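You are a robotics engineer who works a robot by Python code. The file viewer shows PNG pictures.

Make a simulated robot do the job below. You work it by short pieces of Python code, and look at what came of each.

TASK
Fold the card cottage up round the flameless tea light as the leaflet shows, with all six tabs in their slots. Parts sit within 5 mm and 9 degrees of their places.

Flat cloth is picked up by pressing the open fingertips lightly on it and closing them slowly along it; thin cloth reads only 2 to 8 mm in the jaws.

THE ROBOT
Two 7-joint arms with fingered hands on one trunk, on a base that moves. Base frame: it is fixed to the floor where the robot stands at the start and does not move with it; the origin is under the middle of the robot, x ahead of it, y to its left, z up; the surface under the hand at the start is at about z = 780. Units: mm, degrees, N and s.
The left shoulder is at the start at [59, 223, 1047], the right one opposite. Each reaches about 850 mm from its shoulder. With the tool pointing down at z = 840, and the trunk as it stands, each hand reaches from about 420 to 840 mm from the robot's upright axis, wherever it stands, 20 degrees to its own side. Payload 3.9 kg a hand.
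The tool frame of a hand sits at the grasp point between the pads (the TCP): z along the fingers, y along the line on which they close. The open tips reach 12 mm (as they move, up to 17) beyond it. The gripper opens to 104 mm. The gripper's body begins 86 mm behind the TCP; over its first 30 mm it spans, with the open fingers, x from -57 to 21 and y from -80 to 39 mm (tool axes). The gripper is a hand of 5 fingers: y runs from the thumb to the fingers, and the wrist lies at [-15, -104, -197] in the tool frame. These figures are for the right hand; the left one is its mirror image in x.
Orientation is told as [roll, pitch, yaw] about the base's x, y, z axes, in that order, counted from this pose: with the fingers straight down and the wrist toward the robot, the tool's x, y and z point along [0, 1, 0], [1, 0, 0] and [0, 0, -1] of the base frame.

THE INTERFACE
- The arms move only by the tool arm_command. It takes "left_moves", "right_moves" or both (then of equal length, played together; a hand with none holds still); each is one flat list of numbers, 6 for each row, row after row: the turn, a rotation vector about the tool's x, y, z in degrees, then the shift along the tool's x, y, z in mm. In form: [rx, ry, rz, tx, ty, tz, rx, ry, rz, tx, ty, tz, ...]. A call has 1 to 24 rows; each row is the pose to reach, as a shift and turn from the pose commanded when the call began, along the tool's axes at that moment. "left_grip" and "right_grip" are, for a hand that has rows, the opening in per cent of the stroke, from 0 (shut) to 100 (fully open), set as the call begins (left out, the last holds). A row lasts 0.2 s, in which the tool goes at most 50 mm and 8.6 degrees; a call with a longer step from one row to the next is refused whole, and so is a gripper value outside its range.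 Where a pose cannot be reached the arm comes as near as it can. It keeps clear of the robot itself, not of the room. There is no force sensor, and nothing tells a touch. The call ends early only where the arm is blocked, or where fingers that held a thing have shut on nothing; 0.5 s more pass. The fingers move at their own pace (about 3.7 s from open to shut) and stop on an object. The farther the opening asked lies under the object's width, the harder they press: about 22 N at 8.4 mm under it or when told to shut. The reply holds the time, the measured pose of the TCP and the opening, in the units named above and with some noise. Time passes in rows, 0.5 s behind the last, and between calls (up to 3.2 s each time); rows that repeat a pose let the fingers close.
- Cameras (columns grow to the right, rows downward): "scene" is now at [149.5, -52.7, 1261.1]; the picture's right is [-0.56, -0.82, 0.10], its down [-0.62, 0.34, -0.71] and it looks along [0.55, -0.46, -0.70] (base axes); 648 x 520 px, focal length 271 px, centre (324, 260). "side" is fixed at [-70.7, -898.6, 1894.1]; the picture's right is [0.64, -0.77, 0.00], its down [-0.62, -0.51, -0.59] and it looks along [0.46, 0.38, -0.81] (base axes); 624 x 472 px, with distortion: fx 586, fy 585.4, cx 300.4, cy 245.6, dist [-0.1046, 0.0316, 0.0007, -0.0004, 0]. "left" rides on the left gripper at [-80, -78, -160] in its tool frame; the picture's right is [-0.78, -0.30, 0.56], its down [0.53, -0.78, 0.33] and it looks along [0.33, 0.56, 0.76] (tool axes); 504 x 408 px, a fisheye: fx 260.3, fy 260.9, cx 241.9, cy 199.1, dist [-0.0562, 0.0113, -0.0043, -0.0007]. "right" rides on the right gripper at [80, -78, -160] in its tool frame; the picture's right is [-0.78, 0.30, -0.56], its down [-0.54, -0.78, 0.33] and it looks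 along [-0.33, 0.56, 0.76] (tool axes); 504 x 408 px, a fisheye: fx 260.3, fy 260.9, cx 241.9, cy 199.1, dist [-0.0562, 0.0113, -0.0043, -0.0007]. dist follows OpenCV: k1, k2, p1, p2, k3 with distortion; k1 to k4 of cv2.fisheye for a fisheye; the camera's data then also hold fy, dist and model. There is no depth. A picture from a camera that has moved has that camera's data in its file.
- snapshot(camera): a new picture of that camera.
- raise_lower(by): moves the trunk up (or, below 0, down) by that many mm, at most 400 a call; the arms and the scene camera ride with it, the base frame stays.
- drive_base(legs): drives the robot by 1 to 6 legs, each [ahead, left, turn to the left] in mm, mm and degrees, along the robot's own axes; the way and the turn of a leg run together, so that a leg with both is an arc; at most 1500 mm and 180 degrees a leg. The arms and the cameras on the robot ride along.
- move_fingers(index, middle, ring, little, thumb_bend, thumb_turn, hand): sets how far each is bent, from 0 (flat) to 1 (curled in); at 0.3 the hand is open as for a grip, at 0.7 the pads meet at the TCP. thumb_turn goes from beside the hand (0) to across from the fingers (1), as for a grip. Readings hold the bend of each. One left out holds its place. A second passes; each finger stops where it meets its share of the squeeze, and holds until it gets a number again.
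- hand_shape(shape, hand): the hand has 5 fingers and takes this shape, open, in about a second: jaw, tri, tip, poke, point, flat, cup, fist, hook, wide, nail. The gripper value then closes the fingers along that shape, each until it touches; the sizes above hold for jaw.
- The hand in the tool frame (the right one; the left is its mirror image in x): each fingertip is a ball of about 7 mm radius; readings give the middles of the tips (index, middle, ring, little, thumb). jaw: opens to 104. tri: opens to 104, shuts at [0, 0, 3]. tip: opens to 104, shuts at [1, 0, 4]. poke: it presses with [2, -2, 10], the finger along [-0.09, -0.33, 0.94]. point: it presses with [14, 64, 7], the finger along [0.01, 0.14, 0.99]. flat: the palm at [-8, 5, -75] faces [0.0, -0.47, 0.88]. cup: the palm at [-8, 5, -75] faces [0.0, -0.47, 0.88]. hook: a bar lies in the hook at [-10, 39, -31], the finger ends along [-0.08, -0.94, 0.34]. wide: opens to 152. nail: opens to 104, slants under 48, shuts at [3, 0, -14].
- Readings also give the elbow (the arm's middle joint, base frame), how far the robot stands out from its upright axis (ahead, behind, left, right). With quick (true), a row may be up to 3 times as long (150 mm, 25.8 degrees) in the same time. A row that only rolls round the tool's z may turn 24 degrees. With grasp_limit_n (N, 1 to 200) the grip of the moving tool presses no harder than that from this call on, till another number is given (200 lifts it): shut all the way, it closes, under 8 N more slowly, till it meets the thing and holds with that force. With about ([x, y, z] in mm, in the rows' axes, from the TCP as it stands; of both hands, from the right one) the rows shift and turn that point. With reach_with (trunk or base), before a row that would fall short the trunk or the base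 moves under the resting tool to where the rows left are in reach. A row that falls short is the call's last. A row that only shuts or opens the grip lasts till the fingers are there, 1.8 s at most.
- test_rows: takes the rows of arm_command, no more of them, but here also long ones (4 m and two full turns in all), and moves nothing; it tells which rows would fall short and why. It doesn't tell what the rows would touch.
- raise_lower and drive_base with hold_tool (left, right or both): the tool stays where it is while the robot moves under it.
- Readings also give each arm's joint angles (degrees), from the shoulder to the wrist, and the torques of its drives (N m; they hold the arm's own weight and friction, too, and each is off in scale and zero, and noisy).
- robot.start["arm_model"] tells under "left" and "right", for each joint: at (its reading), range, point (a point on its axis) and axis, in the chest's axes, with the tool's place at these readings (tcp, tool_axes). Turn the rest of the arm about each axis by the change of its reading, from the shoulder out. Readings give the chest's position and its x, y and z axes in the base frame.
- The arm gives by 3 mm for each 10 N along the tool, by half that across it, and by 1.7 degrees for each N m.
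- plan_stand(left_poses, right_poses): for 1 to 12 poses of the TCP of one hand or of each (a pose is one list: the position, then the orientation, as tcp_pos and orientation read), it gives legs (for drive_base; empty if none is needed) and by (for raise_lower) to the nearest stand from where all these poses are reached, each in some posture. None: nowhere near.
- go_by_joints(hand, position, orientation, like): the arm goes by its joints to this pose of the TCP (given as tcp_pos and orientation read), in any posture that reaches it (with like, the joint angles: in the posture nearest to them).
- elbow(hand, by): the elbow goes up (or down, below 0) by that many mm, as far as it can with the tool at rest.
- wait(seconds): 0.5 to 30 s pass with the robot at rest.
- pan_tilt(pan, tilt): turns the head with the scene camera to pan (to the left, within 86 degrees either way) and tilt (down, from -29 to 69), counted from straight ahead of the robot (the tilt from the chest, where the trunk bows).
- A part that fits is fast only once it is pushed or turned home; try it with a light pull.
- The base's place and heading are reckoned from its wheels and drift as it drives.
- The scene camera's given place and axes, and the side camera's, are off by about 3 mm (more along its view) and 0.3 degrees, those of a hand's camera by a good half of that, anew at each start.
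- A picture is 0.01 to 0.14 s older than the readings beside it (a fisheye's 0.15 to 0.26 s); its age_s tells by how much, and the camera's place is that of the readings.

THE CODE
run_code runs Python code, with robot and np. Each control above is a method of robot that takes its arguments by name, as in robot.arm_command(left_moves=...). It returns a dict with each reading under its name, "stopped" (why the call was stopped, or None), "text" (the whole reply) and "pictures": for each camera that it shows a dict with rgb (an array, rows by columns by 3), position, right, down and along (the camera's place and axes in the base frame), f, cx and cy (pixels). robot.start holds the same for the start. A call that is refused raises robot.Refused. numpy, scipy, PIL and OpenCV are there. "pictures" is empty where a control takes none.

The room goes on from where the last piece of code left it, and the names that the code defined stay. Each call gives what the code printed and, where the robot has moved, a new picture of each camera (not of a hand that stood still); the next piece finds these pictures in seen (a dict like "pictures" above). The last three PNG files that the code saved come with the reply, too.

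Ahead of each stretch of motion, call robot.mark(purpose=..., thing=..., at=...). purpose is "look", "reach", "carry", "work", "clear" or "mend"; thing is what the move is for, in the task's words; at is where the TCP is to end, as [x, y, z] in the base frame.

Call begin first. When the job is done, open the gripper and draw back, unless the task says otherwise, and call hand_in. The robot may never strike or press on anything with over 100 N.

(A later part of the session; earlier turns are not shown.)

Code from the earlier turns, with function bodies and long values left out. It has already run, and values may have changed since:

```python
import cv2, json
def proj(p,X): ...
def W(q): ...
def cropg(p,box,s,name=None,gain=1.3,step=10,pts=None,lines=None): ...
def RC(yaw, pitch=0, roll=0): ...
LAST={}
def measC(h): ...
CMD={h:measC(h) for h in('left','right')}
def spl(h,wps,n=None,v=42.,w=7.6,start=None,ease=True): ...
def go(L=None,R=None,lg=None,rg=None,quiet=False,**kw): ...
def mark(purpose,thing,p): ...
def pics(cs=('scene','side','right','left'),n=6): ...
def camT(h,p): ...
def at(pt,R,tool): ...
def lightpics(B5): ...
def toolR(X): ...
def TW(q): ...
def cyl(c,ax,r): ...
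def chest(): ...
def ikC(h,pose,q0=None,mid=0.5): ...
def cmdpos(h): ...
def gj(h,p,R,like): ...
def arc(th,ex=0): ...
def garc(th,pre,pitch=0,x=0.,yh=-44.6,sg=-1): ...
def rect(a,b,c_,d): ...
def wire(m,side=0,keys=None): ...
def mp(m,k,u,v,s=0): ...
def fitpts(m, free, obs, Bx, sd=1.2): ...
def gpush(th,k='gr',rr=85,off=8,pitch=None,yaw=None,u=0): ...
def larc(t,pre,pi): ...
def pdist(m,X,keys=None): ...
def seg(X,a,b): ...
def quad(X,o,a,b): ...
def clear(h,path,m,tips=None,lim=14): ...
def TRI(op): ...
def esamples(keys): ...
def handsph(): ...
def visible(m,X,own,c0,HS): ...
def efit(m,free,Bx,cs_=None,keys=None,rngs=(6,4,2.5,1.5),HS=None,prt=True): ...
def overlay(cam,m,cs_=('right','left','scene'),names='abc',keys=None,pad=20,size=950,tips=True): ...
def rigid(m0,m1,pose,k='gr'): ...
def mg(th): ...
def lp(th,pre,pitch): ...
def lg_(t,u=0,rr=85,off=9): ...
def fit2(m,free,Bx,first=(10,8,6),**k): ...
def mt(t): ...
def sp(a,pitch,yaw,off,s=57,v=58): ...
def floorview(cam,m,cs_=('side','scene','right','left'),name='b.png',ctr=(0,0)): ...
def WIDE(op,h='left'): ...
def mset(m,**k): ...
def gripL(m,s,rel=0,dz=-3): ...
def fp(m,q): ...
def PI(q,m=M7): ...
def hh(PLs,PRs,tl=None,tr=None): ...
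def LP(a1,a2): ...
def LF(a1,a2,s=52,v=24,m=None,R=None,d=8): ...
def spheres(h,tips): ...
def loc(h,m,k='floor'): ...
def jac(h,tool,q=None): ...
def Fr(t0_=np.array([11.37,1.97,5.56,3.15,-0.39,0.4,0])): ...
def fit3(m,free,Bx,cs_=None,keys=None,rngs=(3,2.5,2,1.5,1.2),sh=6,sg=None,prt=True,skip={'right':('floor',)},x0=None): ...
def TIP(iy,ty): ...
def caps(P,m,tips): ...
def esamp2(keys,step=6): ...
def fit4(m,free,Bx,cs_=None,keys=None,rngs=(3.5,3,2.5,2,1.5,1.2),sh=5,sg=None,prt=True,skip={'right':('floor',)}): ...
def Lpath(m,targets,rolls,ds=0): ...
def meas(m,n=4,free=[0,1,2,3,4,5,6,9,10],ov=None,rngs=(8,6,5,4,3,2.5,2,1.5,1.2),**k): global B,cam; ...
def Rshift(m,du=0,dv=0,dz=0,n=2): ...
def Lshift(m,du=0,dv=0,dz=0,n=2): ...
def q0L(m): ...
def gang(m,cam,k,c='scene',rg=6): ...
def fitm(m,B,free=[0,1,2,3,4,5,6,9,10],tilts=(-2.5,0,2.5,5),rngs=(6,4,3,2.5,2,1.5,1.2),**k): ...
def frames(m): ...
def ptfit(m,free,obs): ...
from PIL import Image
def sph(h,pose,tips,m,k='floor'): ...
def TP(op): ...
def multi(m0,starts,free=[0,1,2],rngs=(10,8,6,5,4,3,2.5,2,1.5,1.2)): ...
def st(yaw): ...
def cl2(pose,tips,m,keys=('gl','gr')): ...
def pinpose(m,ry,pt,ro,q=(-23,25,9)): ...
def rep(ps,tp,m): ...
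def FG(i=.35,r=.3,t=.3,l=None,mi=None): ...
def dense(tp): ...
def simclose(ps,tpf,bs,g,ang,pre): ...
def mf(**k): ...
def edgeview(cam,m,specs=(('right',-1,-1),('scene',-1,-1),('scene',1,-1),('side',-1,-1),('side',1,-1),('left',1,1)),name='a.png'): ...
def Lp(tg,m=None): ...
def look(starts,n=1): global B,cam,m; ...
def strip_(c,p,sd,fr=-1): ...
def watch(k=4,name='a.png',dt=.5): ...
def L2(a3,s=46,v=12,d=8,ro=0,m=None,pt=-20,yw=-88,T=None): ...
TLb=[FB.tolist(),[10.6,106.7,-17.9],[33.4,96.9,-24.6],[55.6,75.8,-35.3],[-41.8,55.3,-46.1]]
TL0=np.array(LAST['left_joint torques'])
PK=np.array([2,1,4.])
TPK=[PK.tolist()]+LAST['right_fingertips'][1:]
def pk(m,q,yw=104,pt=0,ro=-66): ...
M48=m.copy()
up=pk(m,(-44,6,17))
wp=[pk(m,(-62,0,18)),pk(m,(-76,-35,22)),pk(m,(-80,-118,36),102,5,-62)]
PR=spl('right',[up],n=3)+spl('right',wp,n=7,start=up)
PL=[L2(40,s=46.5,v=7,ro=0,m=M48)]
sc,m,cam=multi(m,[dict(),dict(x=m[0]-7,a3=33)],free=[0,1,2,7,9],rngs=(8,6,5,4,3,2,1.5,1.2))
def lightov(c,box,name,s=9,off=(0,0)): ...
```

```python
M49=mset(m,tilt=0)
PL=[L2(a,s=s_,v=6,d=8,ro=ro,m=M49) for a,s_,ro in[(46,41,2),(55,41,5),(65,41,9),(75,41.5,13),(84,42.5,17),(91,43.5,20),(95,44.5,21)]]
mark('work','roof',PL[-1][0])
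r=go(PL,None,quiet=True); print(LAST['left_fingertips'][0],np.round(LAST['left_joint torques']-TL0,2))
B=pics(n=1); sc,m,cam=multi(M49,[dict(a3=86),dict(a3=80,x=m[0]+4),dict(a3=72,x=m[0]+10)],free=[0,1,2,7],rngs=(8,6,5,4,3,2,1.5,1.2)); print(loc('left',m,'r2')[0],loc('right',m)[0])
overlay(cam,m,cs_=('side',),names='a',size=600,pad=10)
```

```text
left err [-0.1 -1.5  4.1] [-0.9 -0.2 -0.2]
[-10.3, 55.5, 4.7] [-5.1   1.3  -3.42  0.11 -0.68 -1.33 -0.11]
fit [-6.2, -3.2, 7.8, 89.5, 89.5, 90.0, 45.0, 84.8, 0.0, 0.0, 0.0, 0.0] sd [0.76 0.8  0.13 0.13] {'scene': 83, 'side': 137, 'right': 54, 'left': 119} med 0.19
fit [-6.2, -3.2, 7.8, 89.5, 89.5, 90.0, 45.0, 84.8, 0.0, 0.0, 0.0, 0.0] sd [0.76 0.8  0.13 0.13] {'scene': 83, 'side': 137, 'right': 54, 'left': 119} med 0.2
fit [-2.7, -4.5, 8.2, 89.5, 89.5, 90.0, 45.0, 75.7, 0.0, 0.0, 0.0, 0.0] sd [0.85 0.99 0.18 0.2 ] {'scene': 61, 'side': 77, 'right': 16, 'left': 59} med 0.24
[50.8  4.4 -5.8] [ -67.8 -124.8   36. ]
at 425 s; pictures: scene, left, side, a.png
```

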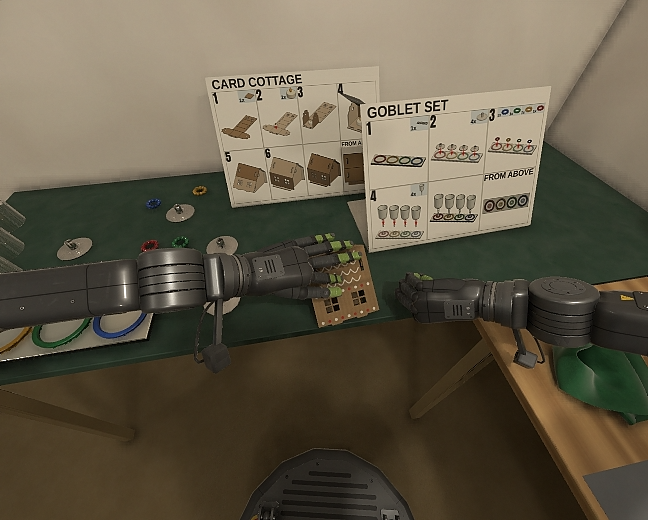

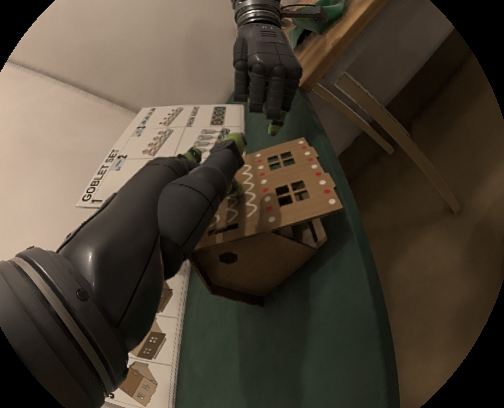

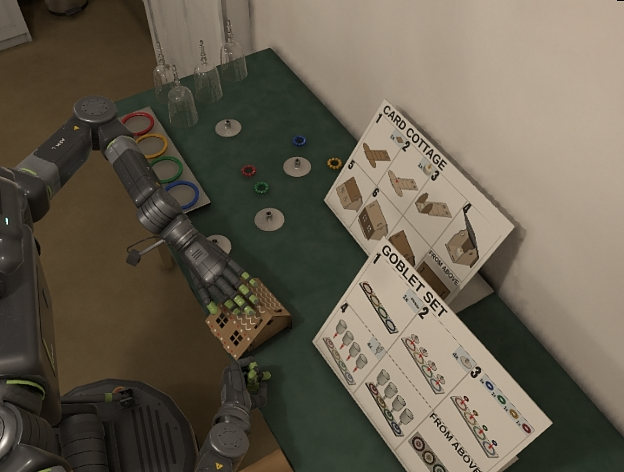

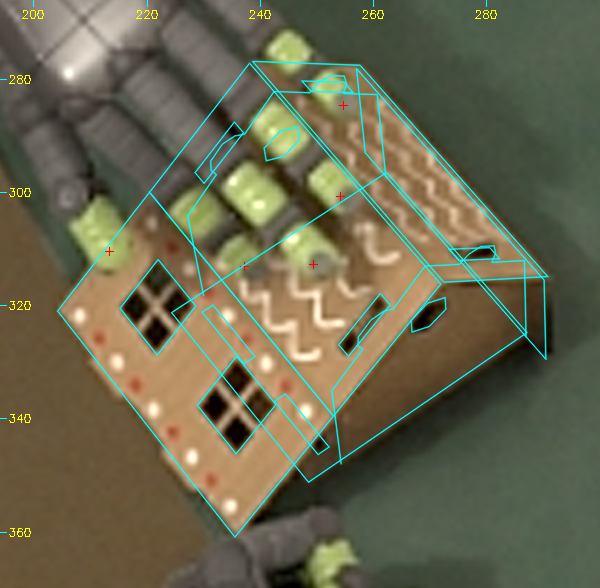

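```python
PL=Lshift(m,7,0,-6.5,3); mark('work','roof',PL[-1][0])
r=go(PL,None,quiet=True); print(LAST['left_fingertips'][0],np.round(LAST['left_joint torques']-TL0,2))
B=pics(n=1); sc,m,cam=multi(m,[dict(a3=90),dict(a3=87,x=m[0]+4),dict(a3=85,x=m[0]+10)],free=[0,1,2,7],rngs=(8,6,5,4,3,2,1.5,1.2)); print(loc('left',m,'r2')[0]); m,cam=fit4(m,[0,1,2,5,6,7,8,9],B)
```

```text
left err [-0.8 -1.3  2.1] [-0.3 -0.  -0.1]
[-7.0, 61.5, 1.6] [-3.42  2.29 -1.58  0.87 -0.89 -0.5   0.06]
fit [4.5, 0.5, 8.7, 89.5, 89.5, 90.0, 45.0, 84.8, 0.0, 0.0, 0.0, 0.0] sd [0.83 0.82 0.14 0.2 ] {'scene': 77, 'side': 158, 'right': 50, 'left': 40} med 0.21
fit [10.2, -1.1, 8.1, 89.5, 89.5, 90.0, 45.0, 85.0, 0.0, 0.0, 0.0, 0.0] sd [0.79 0.82 0.13 0.15] {'scene': 78, 'side': 160, 'right': 41, 'left': 99} med 0.21
fit [10.3, -1.1, 8.1, 89.5, 89.5, 90.0, 45.0, 85.0, 0.0, 0.0, 0.0, 0.0] sd [0.79 0.82 0.13 0.15] {'scene': 78, 'side': 160, 'right': 41, 'left': 99} med 0.21
[59.3  0.5 -9. ]
fit [10.4, -1.1, 8.1, 89.5, 89.5, 89.4, 46.3, 83.8, 0.8, -0.1, 0.0, 0.0] sd [0.89 0.83 0.14 0.47 0.84 0.78 0.78 0.33] {'scene': 79, 'side': 160, 'right': 42, 'left': 99} med 0.19
at 426 s; pictures: scene, left, side
```

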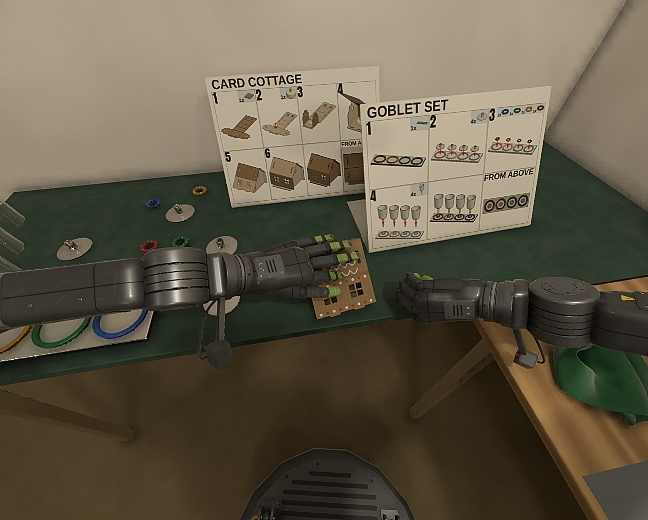

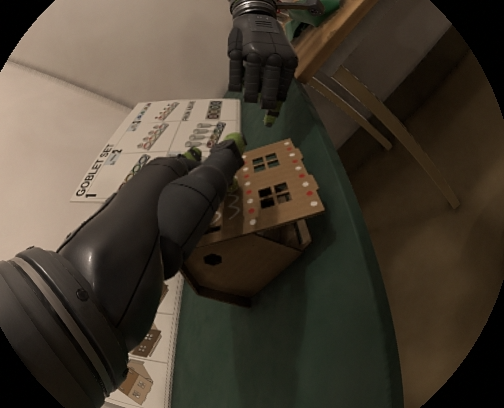

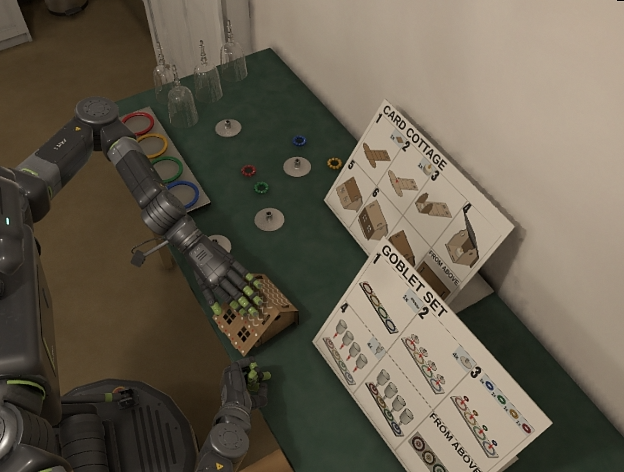

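```python
M50=mset(m,a1=90,a2=45,a3=85,a4=0,tilt=0); m=M50.copy()
PL=Lshift(m,-7,0,15,3); mark('reach','roof',PL[-1][0])
r=go(PL,None,quiet=True); print(LAST['left_fingertips'][0],np.round(LAST['left_joint torques']-TL0,2))
B=pics(n=1); sc,m,cam=multi(m,[dict(a3=85),dict(a3=79),dict(a3=73)],free=[0,1,2,7],rngs=(8,6,5,4,3,2,1.5,1.2)); print(loc('left',m,'r2')[0])
```

```text
left err [-0.5 -0.6  1.1] [ 0.  -0.2 -0. ]
[-6.1, 53.9, 3.2] [-1.66  0.59 -0.38  1.   -1.01 -0.02  0.09]
fit [17.9, 1.4, 6.1, 89.5, 89.5, 90.0, 45.0, 84.6, 0.0, 0.0, 0.0, 0.0] sd [0.8  0.83 0.13 0.15] {'scene': 62, 'side': 164, 'right': 37, 'left': 114} med 0.21
fit [17.9, 1.4, 6.1, 89.5, 89.5, 90.0, 45.0, 84.6, 0.0, 0.0, 0.0, 0.0] sd [0.8  0.83 0.13 0.15] {'scene': 62, 'side': 164, 'right': 37, 'left': 114} med 0.21
fit [17.7, 1.0, 6.0, 89.5, 89.5, 90.0, 45.0, 84.5, 0.0, 0.0, 0.0, 0.0] sd [0.84 0.87 0.14 0.15] {'scene': 63, 'side': 163, 'right': 20, 'left': 114} med 0.21
[ 62.7   4.  -24.3]
at 427 s; pictures: scene, left, side
```

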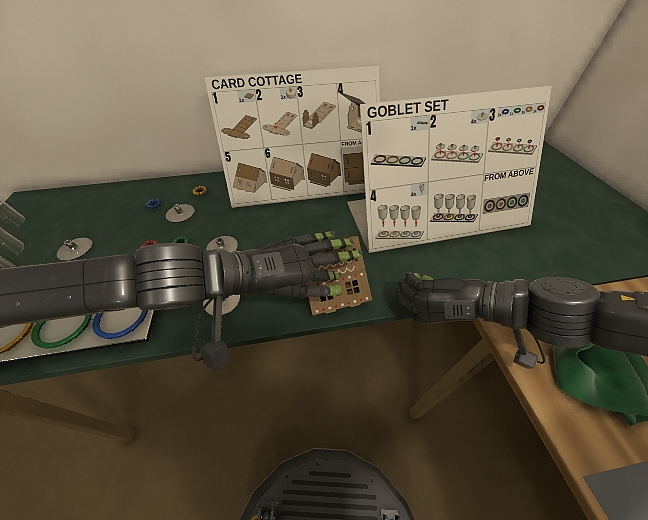

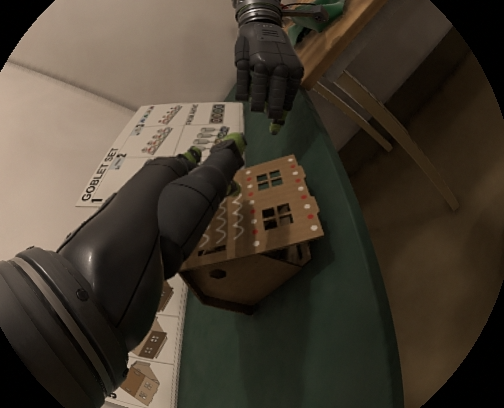

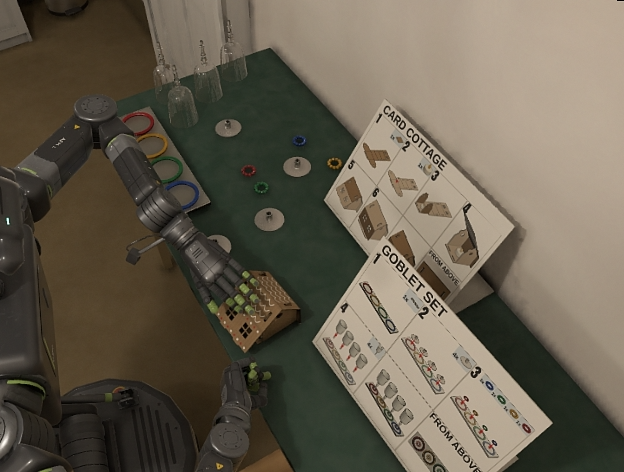

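```python
M51=m.copy(); FB=np.array([-6,57,3.]); TLb[0]=FB.tolist()
def L1(m,s=27,v=2,d=8,ro=-22,pt=-18,yw=-86):
    o,u,vv,n=frames(m)['r1']; return at(o+s*u+v*vv-d*n,RC(yw,pt,ro),FB)
def Rp_(m,k,s,v=0,d=8,ro=-48,pt=5,ry=0):
    o,u,vv,n=frames(m)[k]; return at(o+s*u+v*vv-d*n,RC(90+m[2]+ry,pt,ro),PK)
PL=spl('left',[at(fp(m,(-35,4,108)),RC(-88,-20,12),FB),at(fp(m,(0,3,126)),RC(-87,-19,-3),FB),L1(m,s=36,d=22,ro=-17),L1(m,d=11)],n=9)
PR=spl('right',[pk(m,(-88,-100,62),100,5,-60),pk(m,(-80,-45,88),97,5,-54),Rp_(m,'r2',47,d=30)],n=8); PR+=spl('right',[Rp_(m,'r2',47,d=12)],n=3,start=PR[-1])
PLx=PL+[PL[-1]]*2
clear('left',PL,m,TLb,lim=20); clear('right',PR,m,TPK,lim=20); hh(PLx,PR,TLb,TPK)
print(LAST['right_joint angles'],[ikC('right',p)[0].round(0).tolist() for p in (PR[3],PR[-1])],ikC('left',PL[-1])[:2])
```

```text
left {'r1': (3.0, 'iT', 8), 'r2': (12.7, 'iT', 3)}
right {'r2': (4.0, 'iT', 10), 'front': (12.3, 'iT', 10)}
hands (44.7, 't1.0', 'lP', 10)
[114.2, 65.8, -131.1, 125.7, 5.9, 2.5, -6.0] [[124.0, 54.0, -129.0, 134.0, 26.0, -15.0, -4.0], [125.0, 35.0, -124.0, 126.0, 39.0, -20.0, 4.0]] (array([ 73.63809241,  35.4749618 , -55.51063633,  76.45340566, 116.54543455, -73.31789706, -39.80119505]), np.float64(0.00566587957102544))
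at 427 s; pictures: none, as the robot has not moved
```

```python
mark('reach','roof',PR[-1][0])
r=go(PLx,PR,quiet=True); T0=np.array(LAST['right_joint torques']); TL0=np.array(LAST['left_joint torques'])
B=pics(n=1); m,cam=fit4(m,[0,1,2,7],B); print(loc('left',m,'r1')[0],loc('right',m,'r2')[0],LAST['right_joint angles'])
```

```text
left err [-1.7  0.5  0.3] [-0.2  0.1  0.1]
right err [-0.1  1.6 -0.7] [-0.1 -0.1  0.2]
fit [18.0, 2.6, 6.4, 89.5, 89.5, 90.0, 45.0, 84.8, 0.0, 0.0, 0.0, 0.0] sd [0.7  0.73 0.12 0.11] {'scene': 68, 'side': 133, 'right': 96, 'left': 146} med 0.19
[27.9  4.3 -9.3] [ 47.7   0.1 -12.4] [128.8, 32.1, -128.4, 125.5, 29.5, -17.9, 15.1]
at 430 s; pictures: scene, right, left, side
```

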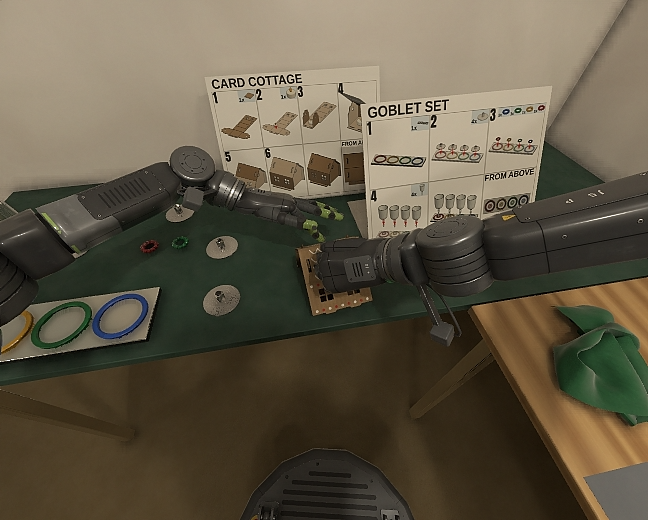

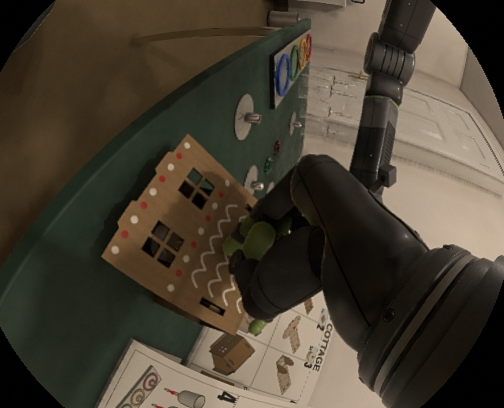

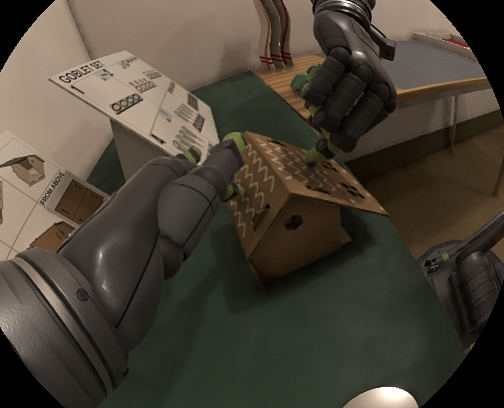

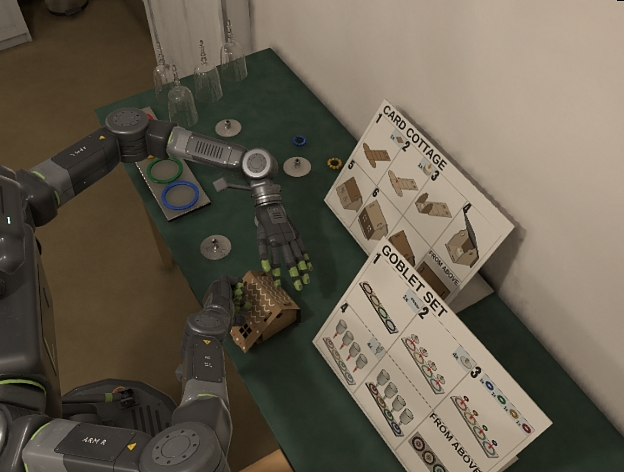

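```python
PR=[Rp_(M51,'r2',47,v=.5,d=d_) for d_ in(8,5,2.5,0,-1.5)]; PL=[L1(M51,d=d_) for d_ in(9.5,7.5,6,4.5,4)]
mark('work','roof',PR[-1][0])
r=go(PL,PR,quiet=True); print(Fr(T0),np.round(LAST['left_joint torques']-TL0,2),LAST['right_fingertips'][0])
B=pics(n=1); sc,m,cam=multi(m,[dict(a3=90),dict(a3=87)],free=[0,1,2,7],rngs=(6,5,4,3,2,1.5,1.2)); print(loc('left',m,'r1')[0],loc('right',m,'r2')[0])
```

```text
left err [-0.   0.5  1.9] [-0.4  0.2  0.5]
right err [-1.1  4.3  3.2] [ 0.1 -0.3  0.3]
[-2.1  0.1  6. ] [-0.95 -1.94 -0.64  1.85  0.12 -0.73 -0.02] [2.8, -2.3, 2.4]
fit [21.5, 0.9, 4.9, 89.5, 89.5, 90.0, 45.0, 89.6, 0.0, 0.0, 0.0, 0.0] sd [0.71 0.73 0.12 0.1 ] {'scene': 79, 'side': 115, 'right': 106, 'left': 147} med 0.2
fit [21.5, 0.9, 4.9, 89.5, 89.5, 90.0, 45.0, 89.6, 0.0, 0.0, 0.0, 0.0] sd [0.71 0.73 0.12 0.1 ] {'scene': 79, 'side': 115, 'right': 106, 'left': 147} med 0.2
[34.   0.4 -5.9] [48.4  1.6 -9.5]
at 432 s; pictures: scene, right, left, side
```

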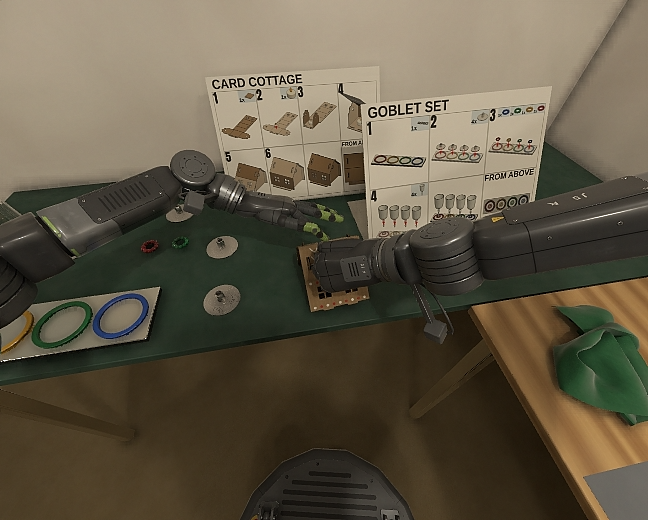

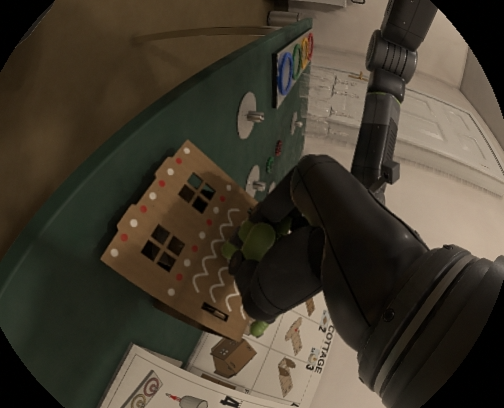

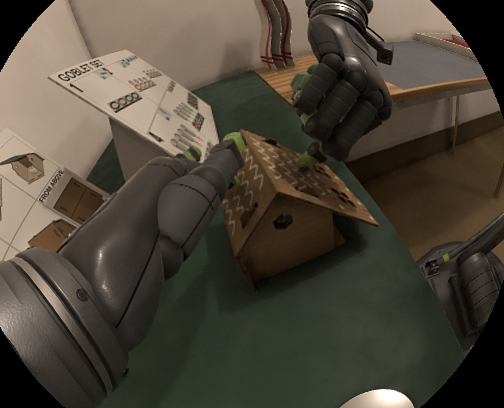

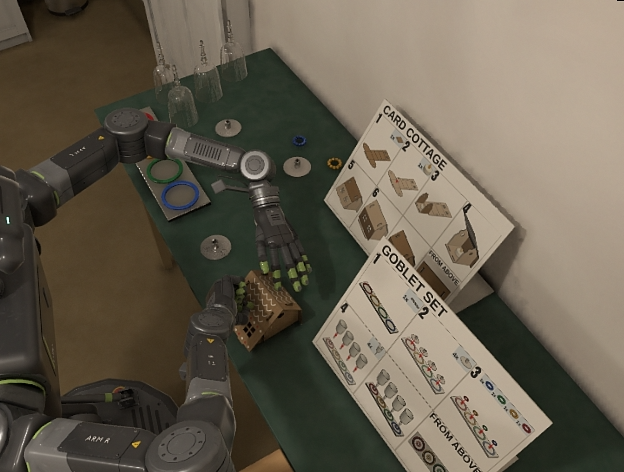

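```python
mark('work','roof',CMD['right'][0])
r=go([L1(M51,d=d_) for d_ in(3,2.5)],[Rp_(M51,'r2',47,v=.5,d=d_) for d_ in(-3,-4)],quiet=True); print(Fr(T0))
B=pics(n=1); m,cam=fit4(m,[0,1,2,7],B); M52=mset(m,a3=90)
PR=spl('right',[Rp_(M52,'r2',50,d=15),Rp_(M52,'front',15,d=19,ro=-51,pt=4),Rp_(M52,'front',43,v=-1,d=14,ro=-54,pt=4)],n=7)
PL=spl('left',[L1(M52,s=31,v=0,d=10)],n=3)
clear('right',PR[1:],M52,TPK,lim=20); clear('right',[Rp_(mset(M52,a4=45),'front',43,d=7,ro=-68,pt=3)],mset(M52,a4=45),TPK,lim=20)
mark('reach','front wall',PR[-1][0])
r=go(PL,PR,quiet=True); T0=np.array(LAST['right_joint torques'])
B=pics(n=2); m,cam=fit4(m,[0,1,2,5,6,7,8],B); print(loc('left',m,'r1')[0],loc('right',m,'front')[0])
overlay(cam,m,cs_=('left',),names='a',size=800,pad=10); cropg(cam['right'],(90,130,250,340),4,'b.png',gain=1.8,step=20);
```

```text
left err [0.8 0.6 3.5] [-0.8  0.   0.8]
right err [-2.4  3.7  4.8] [ 0.1 -0.1  0.3]
[-4.  -1.   8.8]
fit [22.3, 1.9, 4.9, 89.5, 89.5, 90.0, 45.0, 90.9, 0.0, 0.0, 0.0, 0.0] sd [0.7  0.74 0.12 0.1 ] {'scene': 73, 'side': 126, 'right': 107, 'left': 142} med 0.2
right {'r2': (9.8, 'iT', 0), 'front': (6.0, 'iT', 5)}
right {'floor': (8.3, 'iD', 0), 'r2': (13.1, 'rP', 0), 'front': (-1.0, 'iT', 0), 'table': (9.8, 'iD', 0)}
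left err [-1.2  1.1  1. ] [-0.  0.  0.]
right err [ 0.5 -0.7 -0. ] [-0.   0.1  0.1]
fit [21.1, 2.8, 3.1, 89.5, 89.5, 90.2, 44.5, 91.1, 0.6, 0.0, 0.0, 0.0] sd [0.74 0.74 0.12 0.2  0.44 0.38 0.36] {'scene': 83, 'side': 163, 'right': 81, 'left': 173} med 0.19
[ 31.2   0.6 -10.8] [ 41.8  -6.1 -15.8]
at 435 s; pictures: scene, right, left, side, a.png, b.png
```

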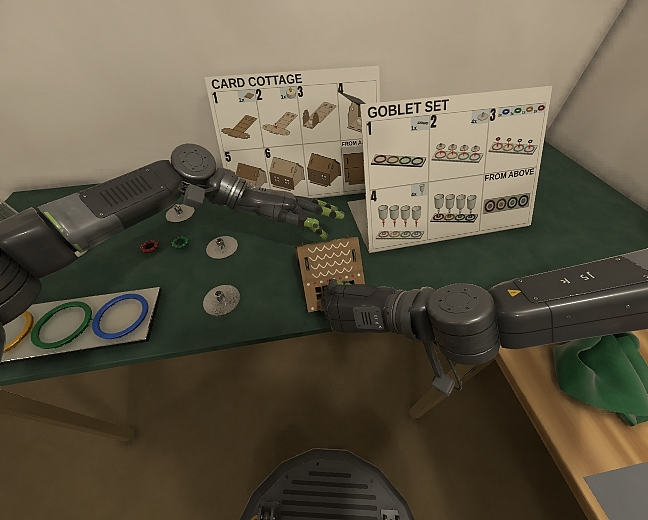

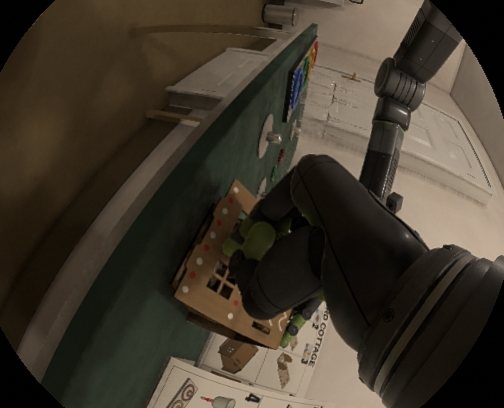

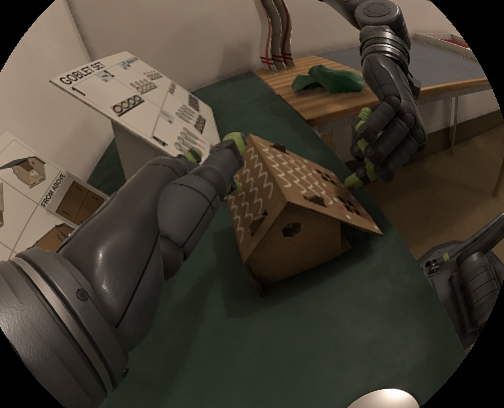

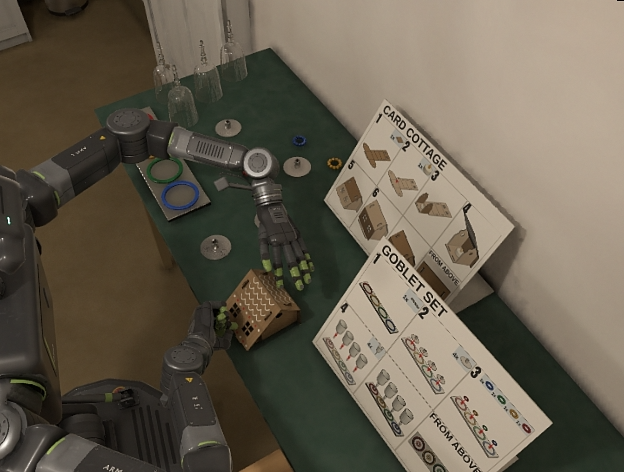

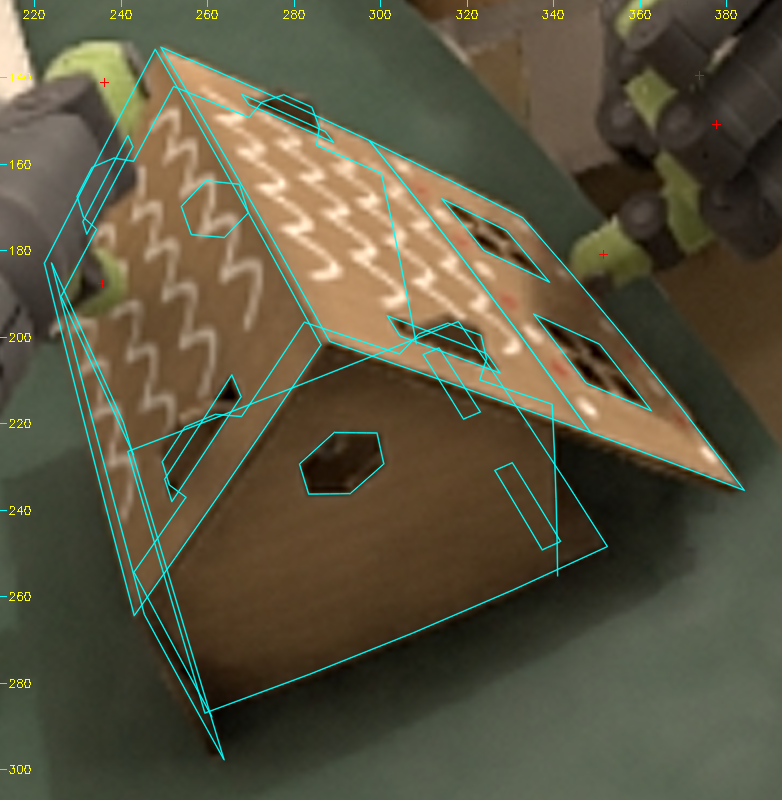

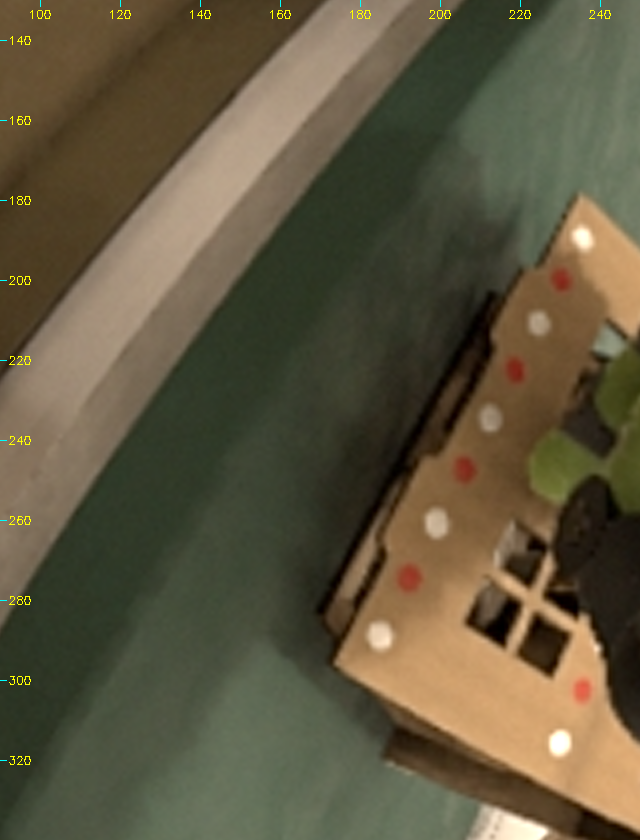

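```python
M53=mset(m,a1=90,a2=45,a3=90.5,a4=0); print(LAST['right_fingertips'][0]); PK=np.array([2.5,0,3.])
def RF(a4,ro,s=43,d=8,m=None): return Rp_(mset(M53 if m is None else m,a4=a4),'front',s,v=0,d=d,ro=ro,pt=3)
PR=[RF(0,-54,d=10)]+[RF(a,ro) for a,ro in[(4,-55),(12,-58),(20,-61),(27,-64),(30,-65)]]
PL=[L1(M53,s=30,v=0,d=d_) for d_ in(9.5,8,7,6,5.5,5.5)]
mark('work','front wall',PR[-1][0])
r=go(PL,PR,quiet=True); print(Fr(T0))
B=pics(n=2); sc,m,cam=multi(M53,[dict(a4=21),dict(a4=27)],free=[0,1,2,8],rngs=(6,5,4,3,2,1.5,1.2)); print(loc('left',m,'r1')[0],loc('right',m,'front')[0])
overlay(cam,m,cs_=('left',),names='a',size=700,pad=10,keys=['floor','front']); cropg(cam['right'],(160,170,290,340),5,'b.png',gain=2,step=20);
```

```text
[2.1, 0.1, 2.9]
left err [0.  0.5 0.8] [-0.5  0.2  0.5]
right err [ 0.2 -0.   1. ] [-0.   0.1  0.1]
[ 0.6  2.6 -1.3]
fit [23.0, 3.3, 2.0, 89.5, 89.5, 90.0, 45.0, 90.5, 29.0, 0.0, 0.0, 0.0] sd [0.75 0.75 0.12 0.25] {'scene': 94, 'side': 169, 'right': 77, 'left': 100} med 0.17
fit [23.1, 3.3, 2.0, 89.5, 89.5, 90.0, 45.0, 90.5, 29.1, 0.0, 0.0, 0.0] sd [0.75 0.75 0.12 0.25] {'scene': 94, 'side': 169, 'right': 77, 'left': 100} med 0.17
[32.9 -1.3 -5.7] [42.2 -1.6 -9.3]
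at 437 s; pictures: scene, right, left, side, a.png, b.png
```

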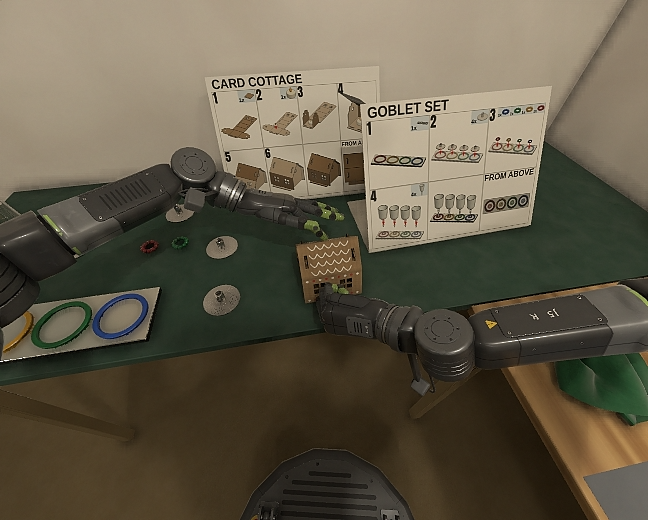

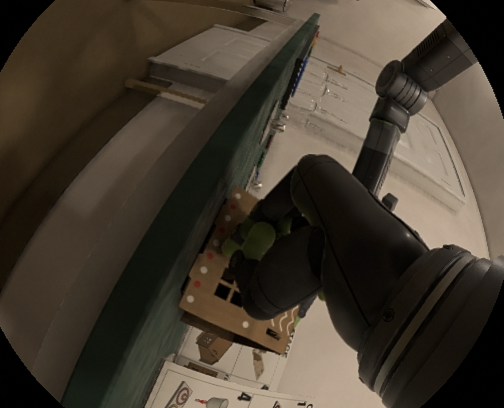

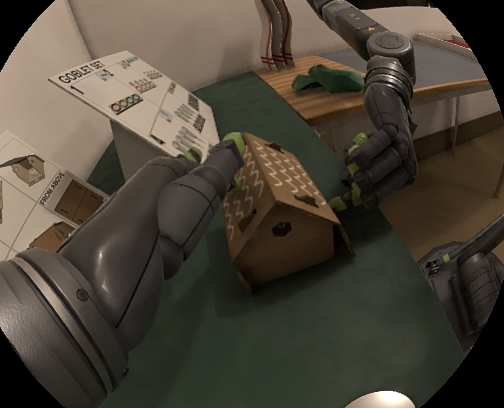

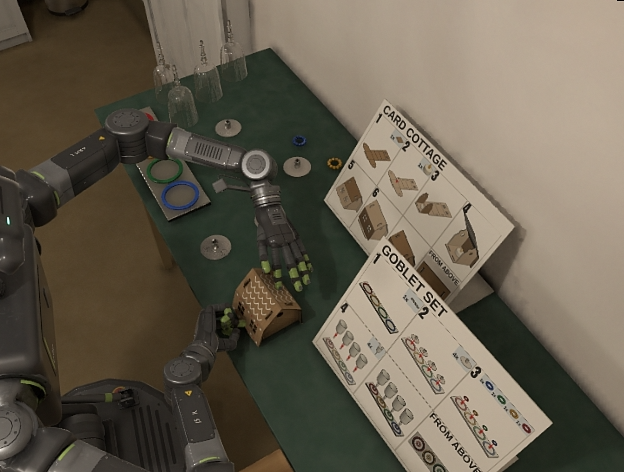

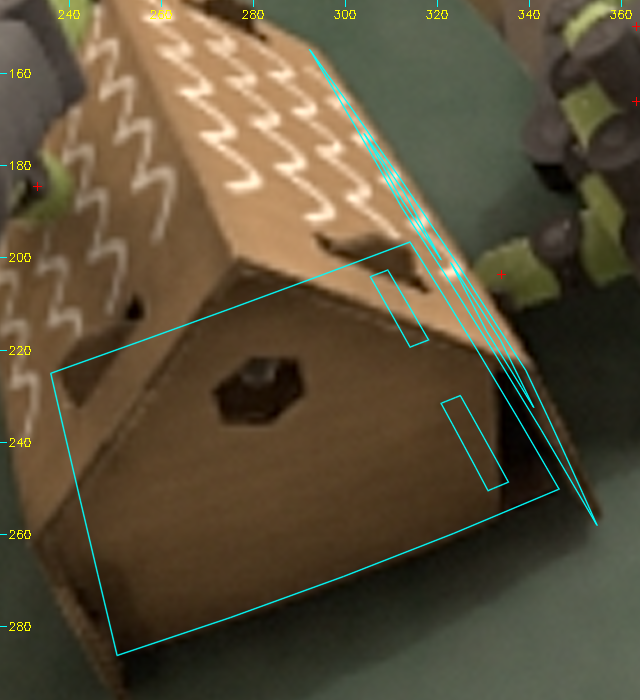

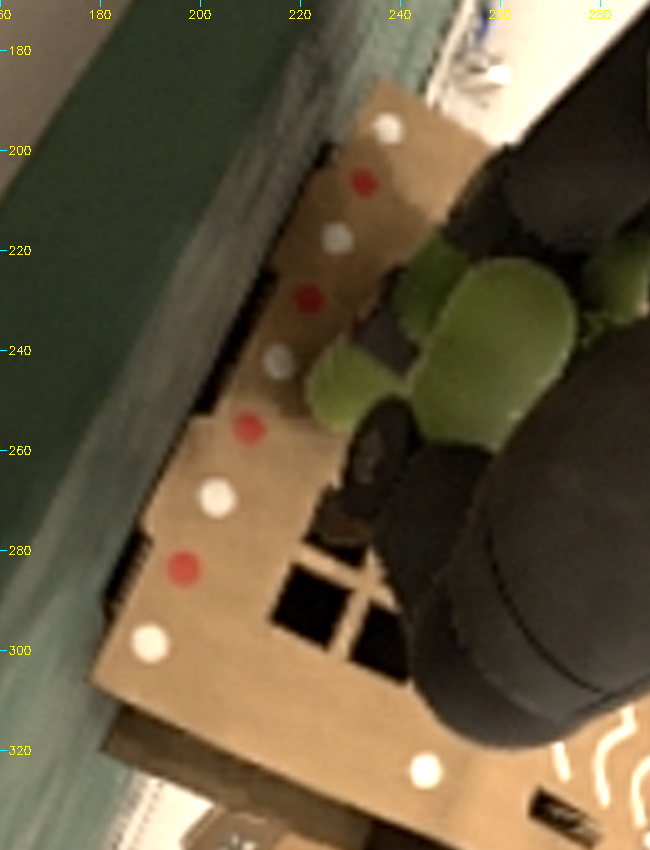

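```python
PR=[RF(a,ro) for a,ro in[(33,-66),(37,-67),(40,-68),(41,-68)]]
PL=[L1(M53,s=30,v=0.5,d=d_) for d_ in(4.5,3.5,3,3)]
mark('work','front wall',PR[-1][0])
r=go(PL,PR,quiet=True); print(Fr(T0))
B=pics(n=2); sc,m,cam=multi(m,[dict(a4=32,x=m[0]+4),dict(a4=39)],free=[0,1,2,8,9],rngs=(6,5,4,3,2,1.5,1.2)); print(loc('left',m,'r1')[0],loc('right',m,'front')[0])
cropg(cam['left'],(220,140,370,310),4,'a.png',gain=2,step=20); cropg(cam['right'],(160,170,290,340),5,'b.png',gain=2,step=20);
```

```text
left err [ 1.5 -0.5  2.5] [-0.7  0.1  0.9]
right err [-3.1  1.1  0.8] [0.1 0.2 0.2]
[-1.4  1.8 -1. ]
fit [28.3, 1.2, -0.8, 89.5, 89.5, 90.0, 45.0, 90.5, 31.3, 1.3, 0.0, 0.0] sd [0.83 0.74 0.12 0.29 0.19] {'scene': 96, 'side': 165, 'right': 93, 'left': 109} med 0.19
fit [28.3, 1.2, -0.8, 89.5, 89.5, 90.0, 45.0, 90.5, 31.3, 1.3, 0.0, 0.0] sd [0.83 0.74 0.12 0.29 0.19] {'scene': 96, 'side': 165, 'right': 93, 'left': 109} med 0.19
[35.  -0.8 -5.1] [ 44.6  -1.1 -10.5]
at 439 s; pictures: scene, right, side, a.png, b.png
```

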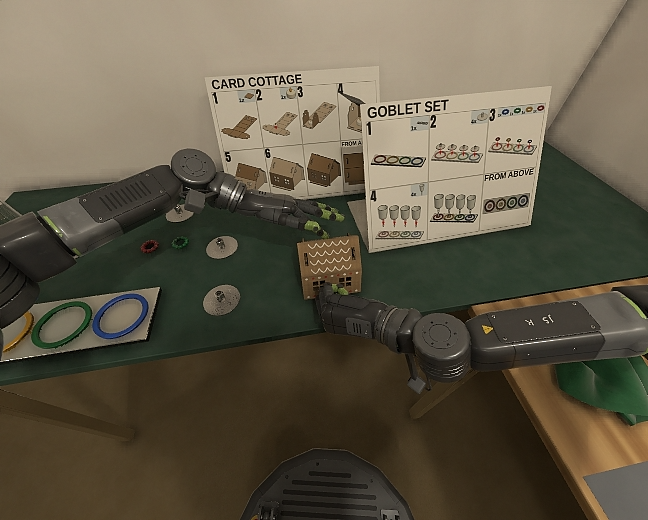

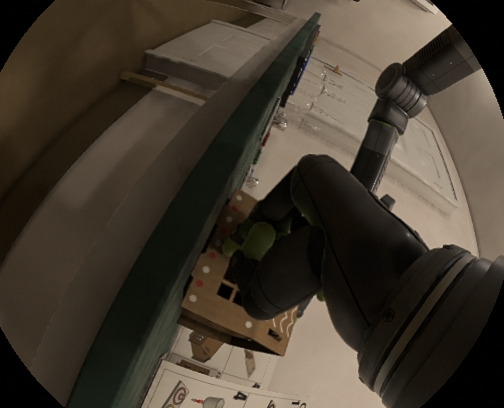

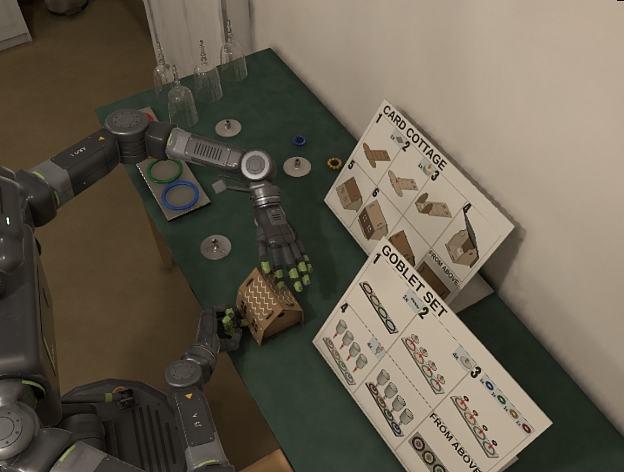

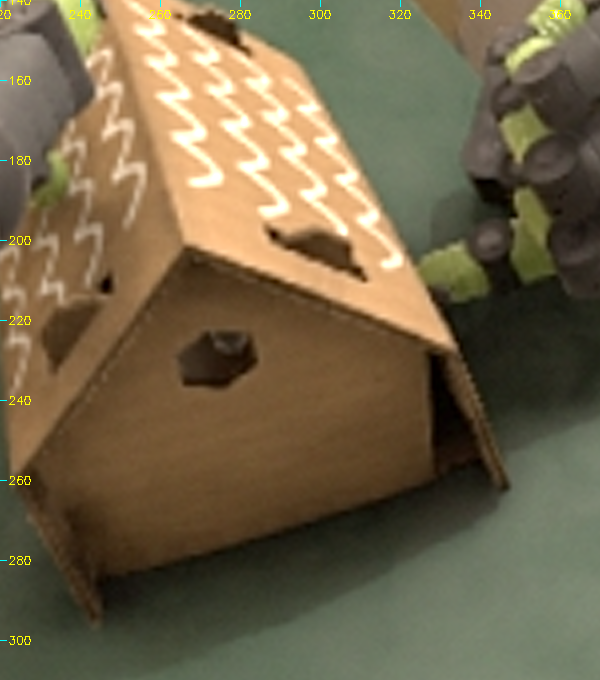

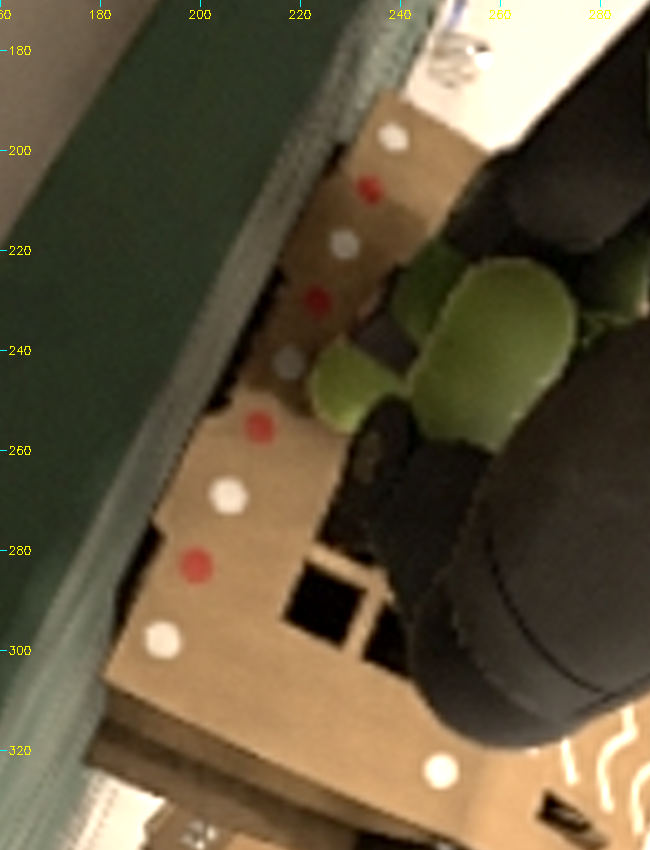

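```python
B=pics(n=5); m,cam=fit4(m,[0,1,2,5,6,7,8,9,10],B)
def wallview(name='a.png',c='right'):
    o,u,v,n=frames(m)['front']; S_,V_=np.meshgrid(np.arange(46,70,1/16),np.arange(62,-62,-1/8.5),indexing='ij')
    q=proj(cam[c],W(o+S_[...,None]*u+V_[...,None]*v-n)).astype(np.float32)
    im=np.clip(255*(cv2.remap(cam[c]['rgbf'].astype(np.float32),q[...,0],q[...,1],cv2.INTER_CUBIC).clip(0)/255*1.8)**.6,0,255).astype(np.uint8)
    for s_ in range(54,68,2): y=int((s_-46)*16); cv2.line(im,(0,y),(14,y),(0,255,255)); cv2.putText(im,str(s_),(16,y+4),0,.4,(255,255,0)); cv2.line(im,(520,y),(534,y),(0,255,255)); cv2.line(im,(1040,y),(1054,y),(0,255,255))
    Image.fromarray(im).save(name)
wallview(); print([mp(m,'front',s_,0).round(1) for s_ in(0,58,60,62)],fp(m,(-57,0,0)).round(1))
cropg(cam['side'],(318,150,418,270),8,'b.png',gain=1.1,step=0);
```

```text
fit [28.3, 1.3, -0.8, 89.5, 89.5, 90.1, 44.9, 90.8, 31.0, 1.2, 0.0, 0.0] sd [0.83 0.79 0.12 0.2  0.41 0.39 0.47 0.21 0.12] {'scene': 96, 'side': 165, 'right': 93, 'left': 107} med 0.18
[array([-18. ,   1.9,  61. ]), array([-30. ,   2.1,   4.3]), array([-30.4,   2.1,   2.3]), array([-30.9,   2.1,   0.4])] [-28.8   2.1   1. ]
at 439 s; pictures: a.png, b.png
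```

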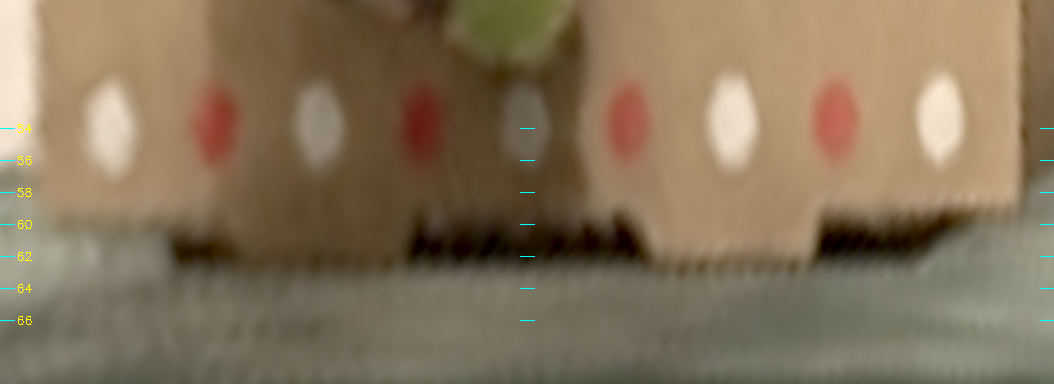

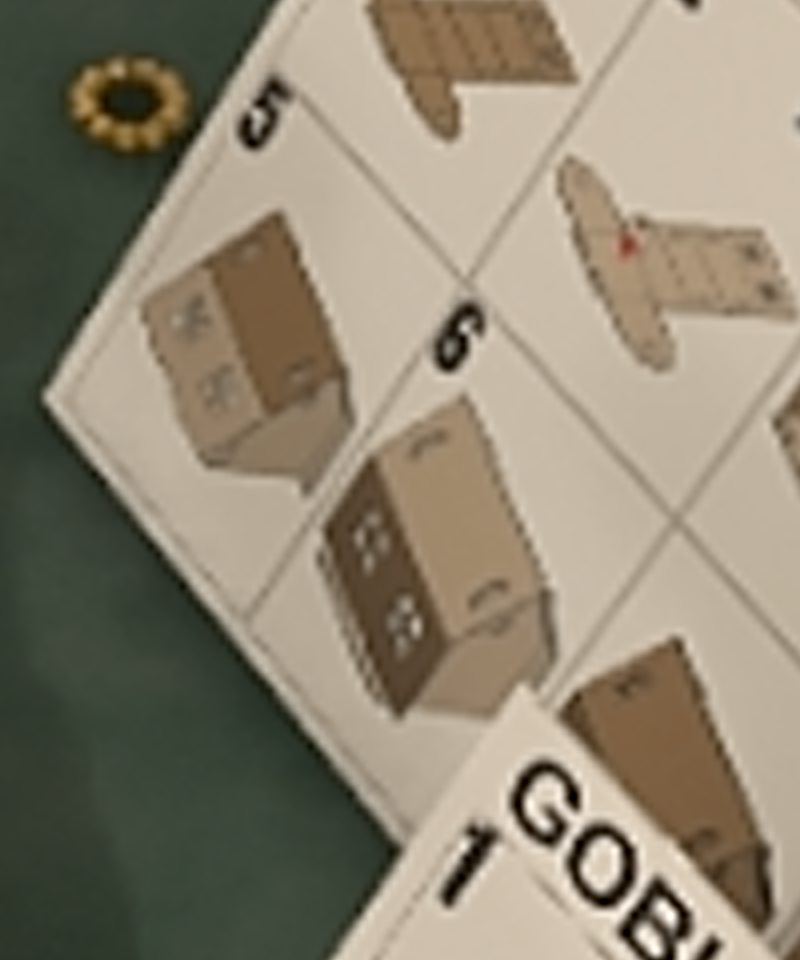

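```python
M54=m.copy()
PR=Rshift(m,6,-1.5,3.5,4); PL=Lshift(m,-3.5,1,-5,3)
mark('work','front wall',PR[-1][0])
r=go(PL,PR,quiet=True); print(Fr(T0),np.round(LAST['left_joint torques']-TL0,2),LAST['left_fingertips'][0],LAST['right_fingertips'][0])
B=pics(n=2); sc,m,cam=multi(m,[dict(a4=32,x=m[0]+2),dict(a4=38),dict(a4=44)],free=[0,1,2,7,8,9],rngs=(6,5,4,3,2,1.5,1.2)); print(loc('left',m,'r1')[0],loc('right',m,'front')[0])
cropg(cam['left'],(200,130,370,310),3.5,'b.png',gain=2,step=20); wallview()
```

```text
left err [4.8 2.9 5.9] [-1.3  0.2  1.8]
right err [-8.2  2.  -2.7] [0.1 0.5 0.4]
[-7.7  2.6 -6. ] [-6.09 -2.55 -5.12  4.58 -0.82 -2.87 -0.25] [-4.1, 62.4, 1.1] [1.6, 0.8, 2.4]
fit [29.1, 3.1, 0.2, 89.5, 89.5, 90.1, 44.9, 90.8, 31.5, 0.0, 0.0, 0.0] sd [0.86 0.75 0.12 0.2  0.49 0.2 ] {'scene': 91, 'side': 166, 'right': 92, 'left': 100} med 0.21
fit [29.1, 3.1, 0.2, 89.5, 89.5, 90.1, 44.9, 90.7, 31.5, 0.0, 0.0, 0.0] sd [0.85 0.74 0.12 0.2  0.48 0.2 ] {'scene': 91, 'side': 166, 'right': 92, 'left': 102} med 0.21
fit [29.1, 3.1, 0.2, 89.5, 89.5, 90.1, 44.9, 90.7, 31.5, 0.1, 0.0, 0.0] sd [0.86 0.75 0.12 0.2  0.5  0.21] {'scene': 90, 'side': 164, 'right': 92, 'left': 100} med 0.21
[34.7  1.3 -5.1] [ 44.1  -1.8 -11.7]
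at 440 s; pictures: scene, side, b.png, a.png
```

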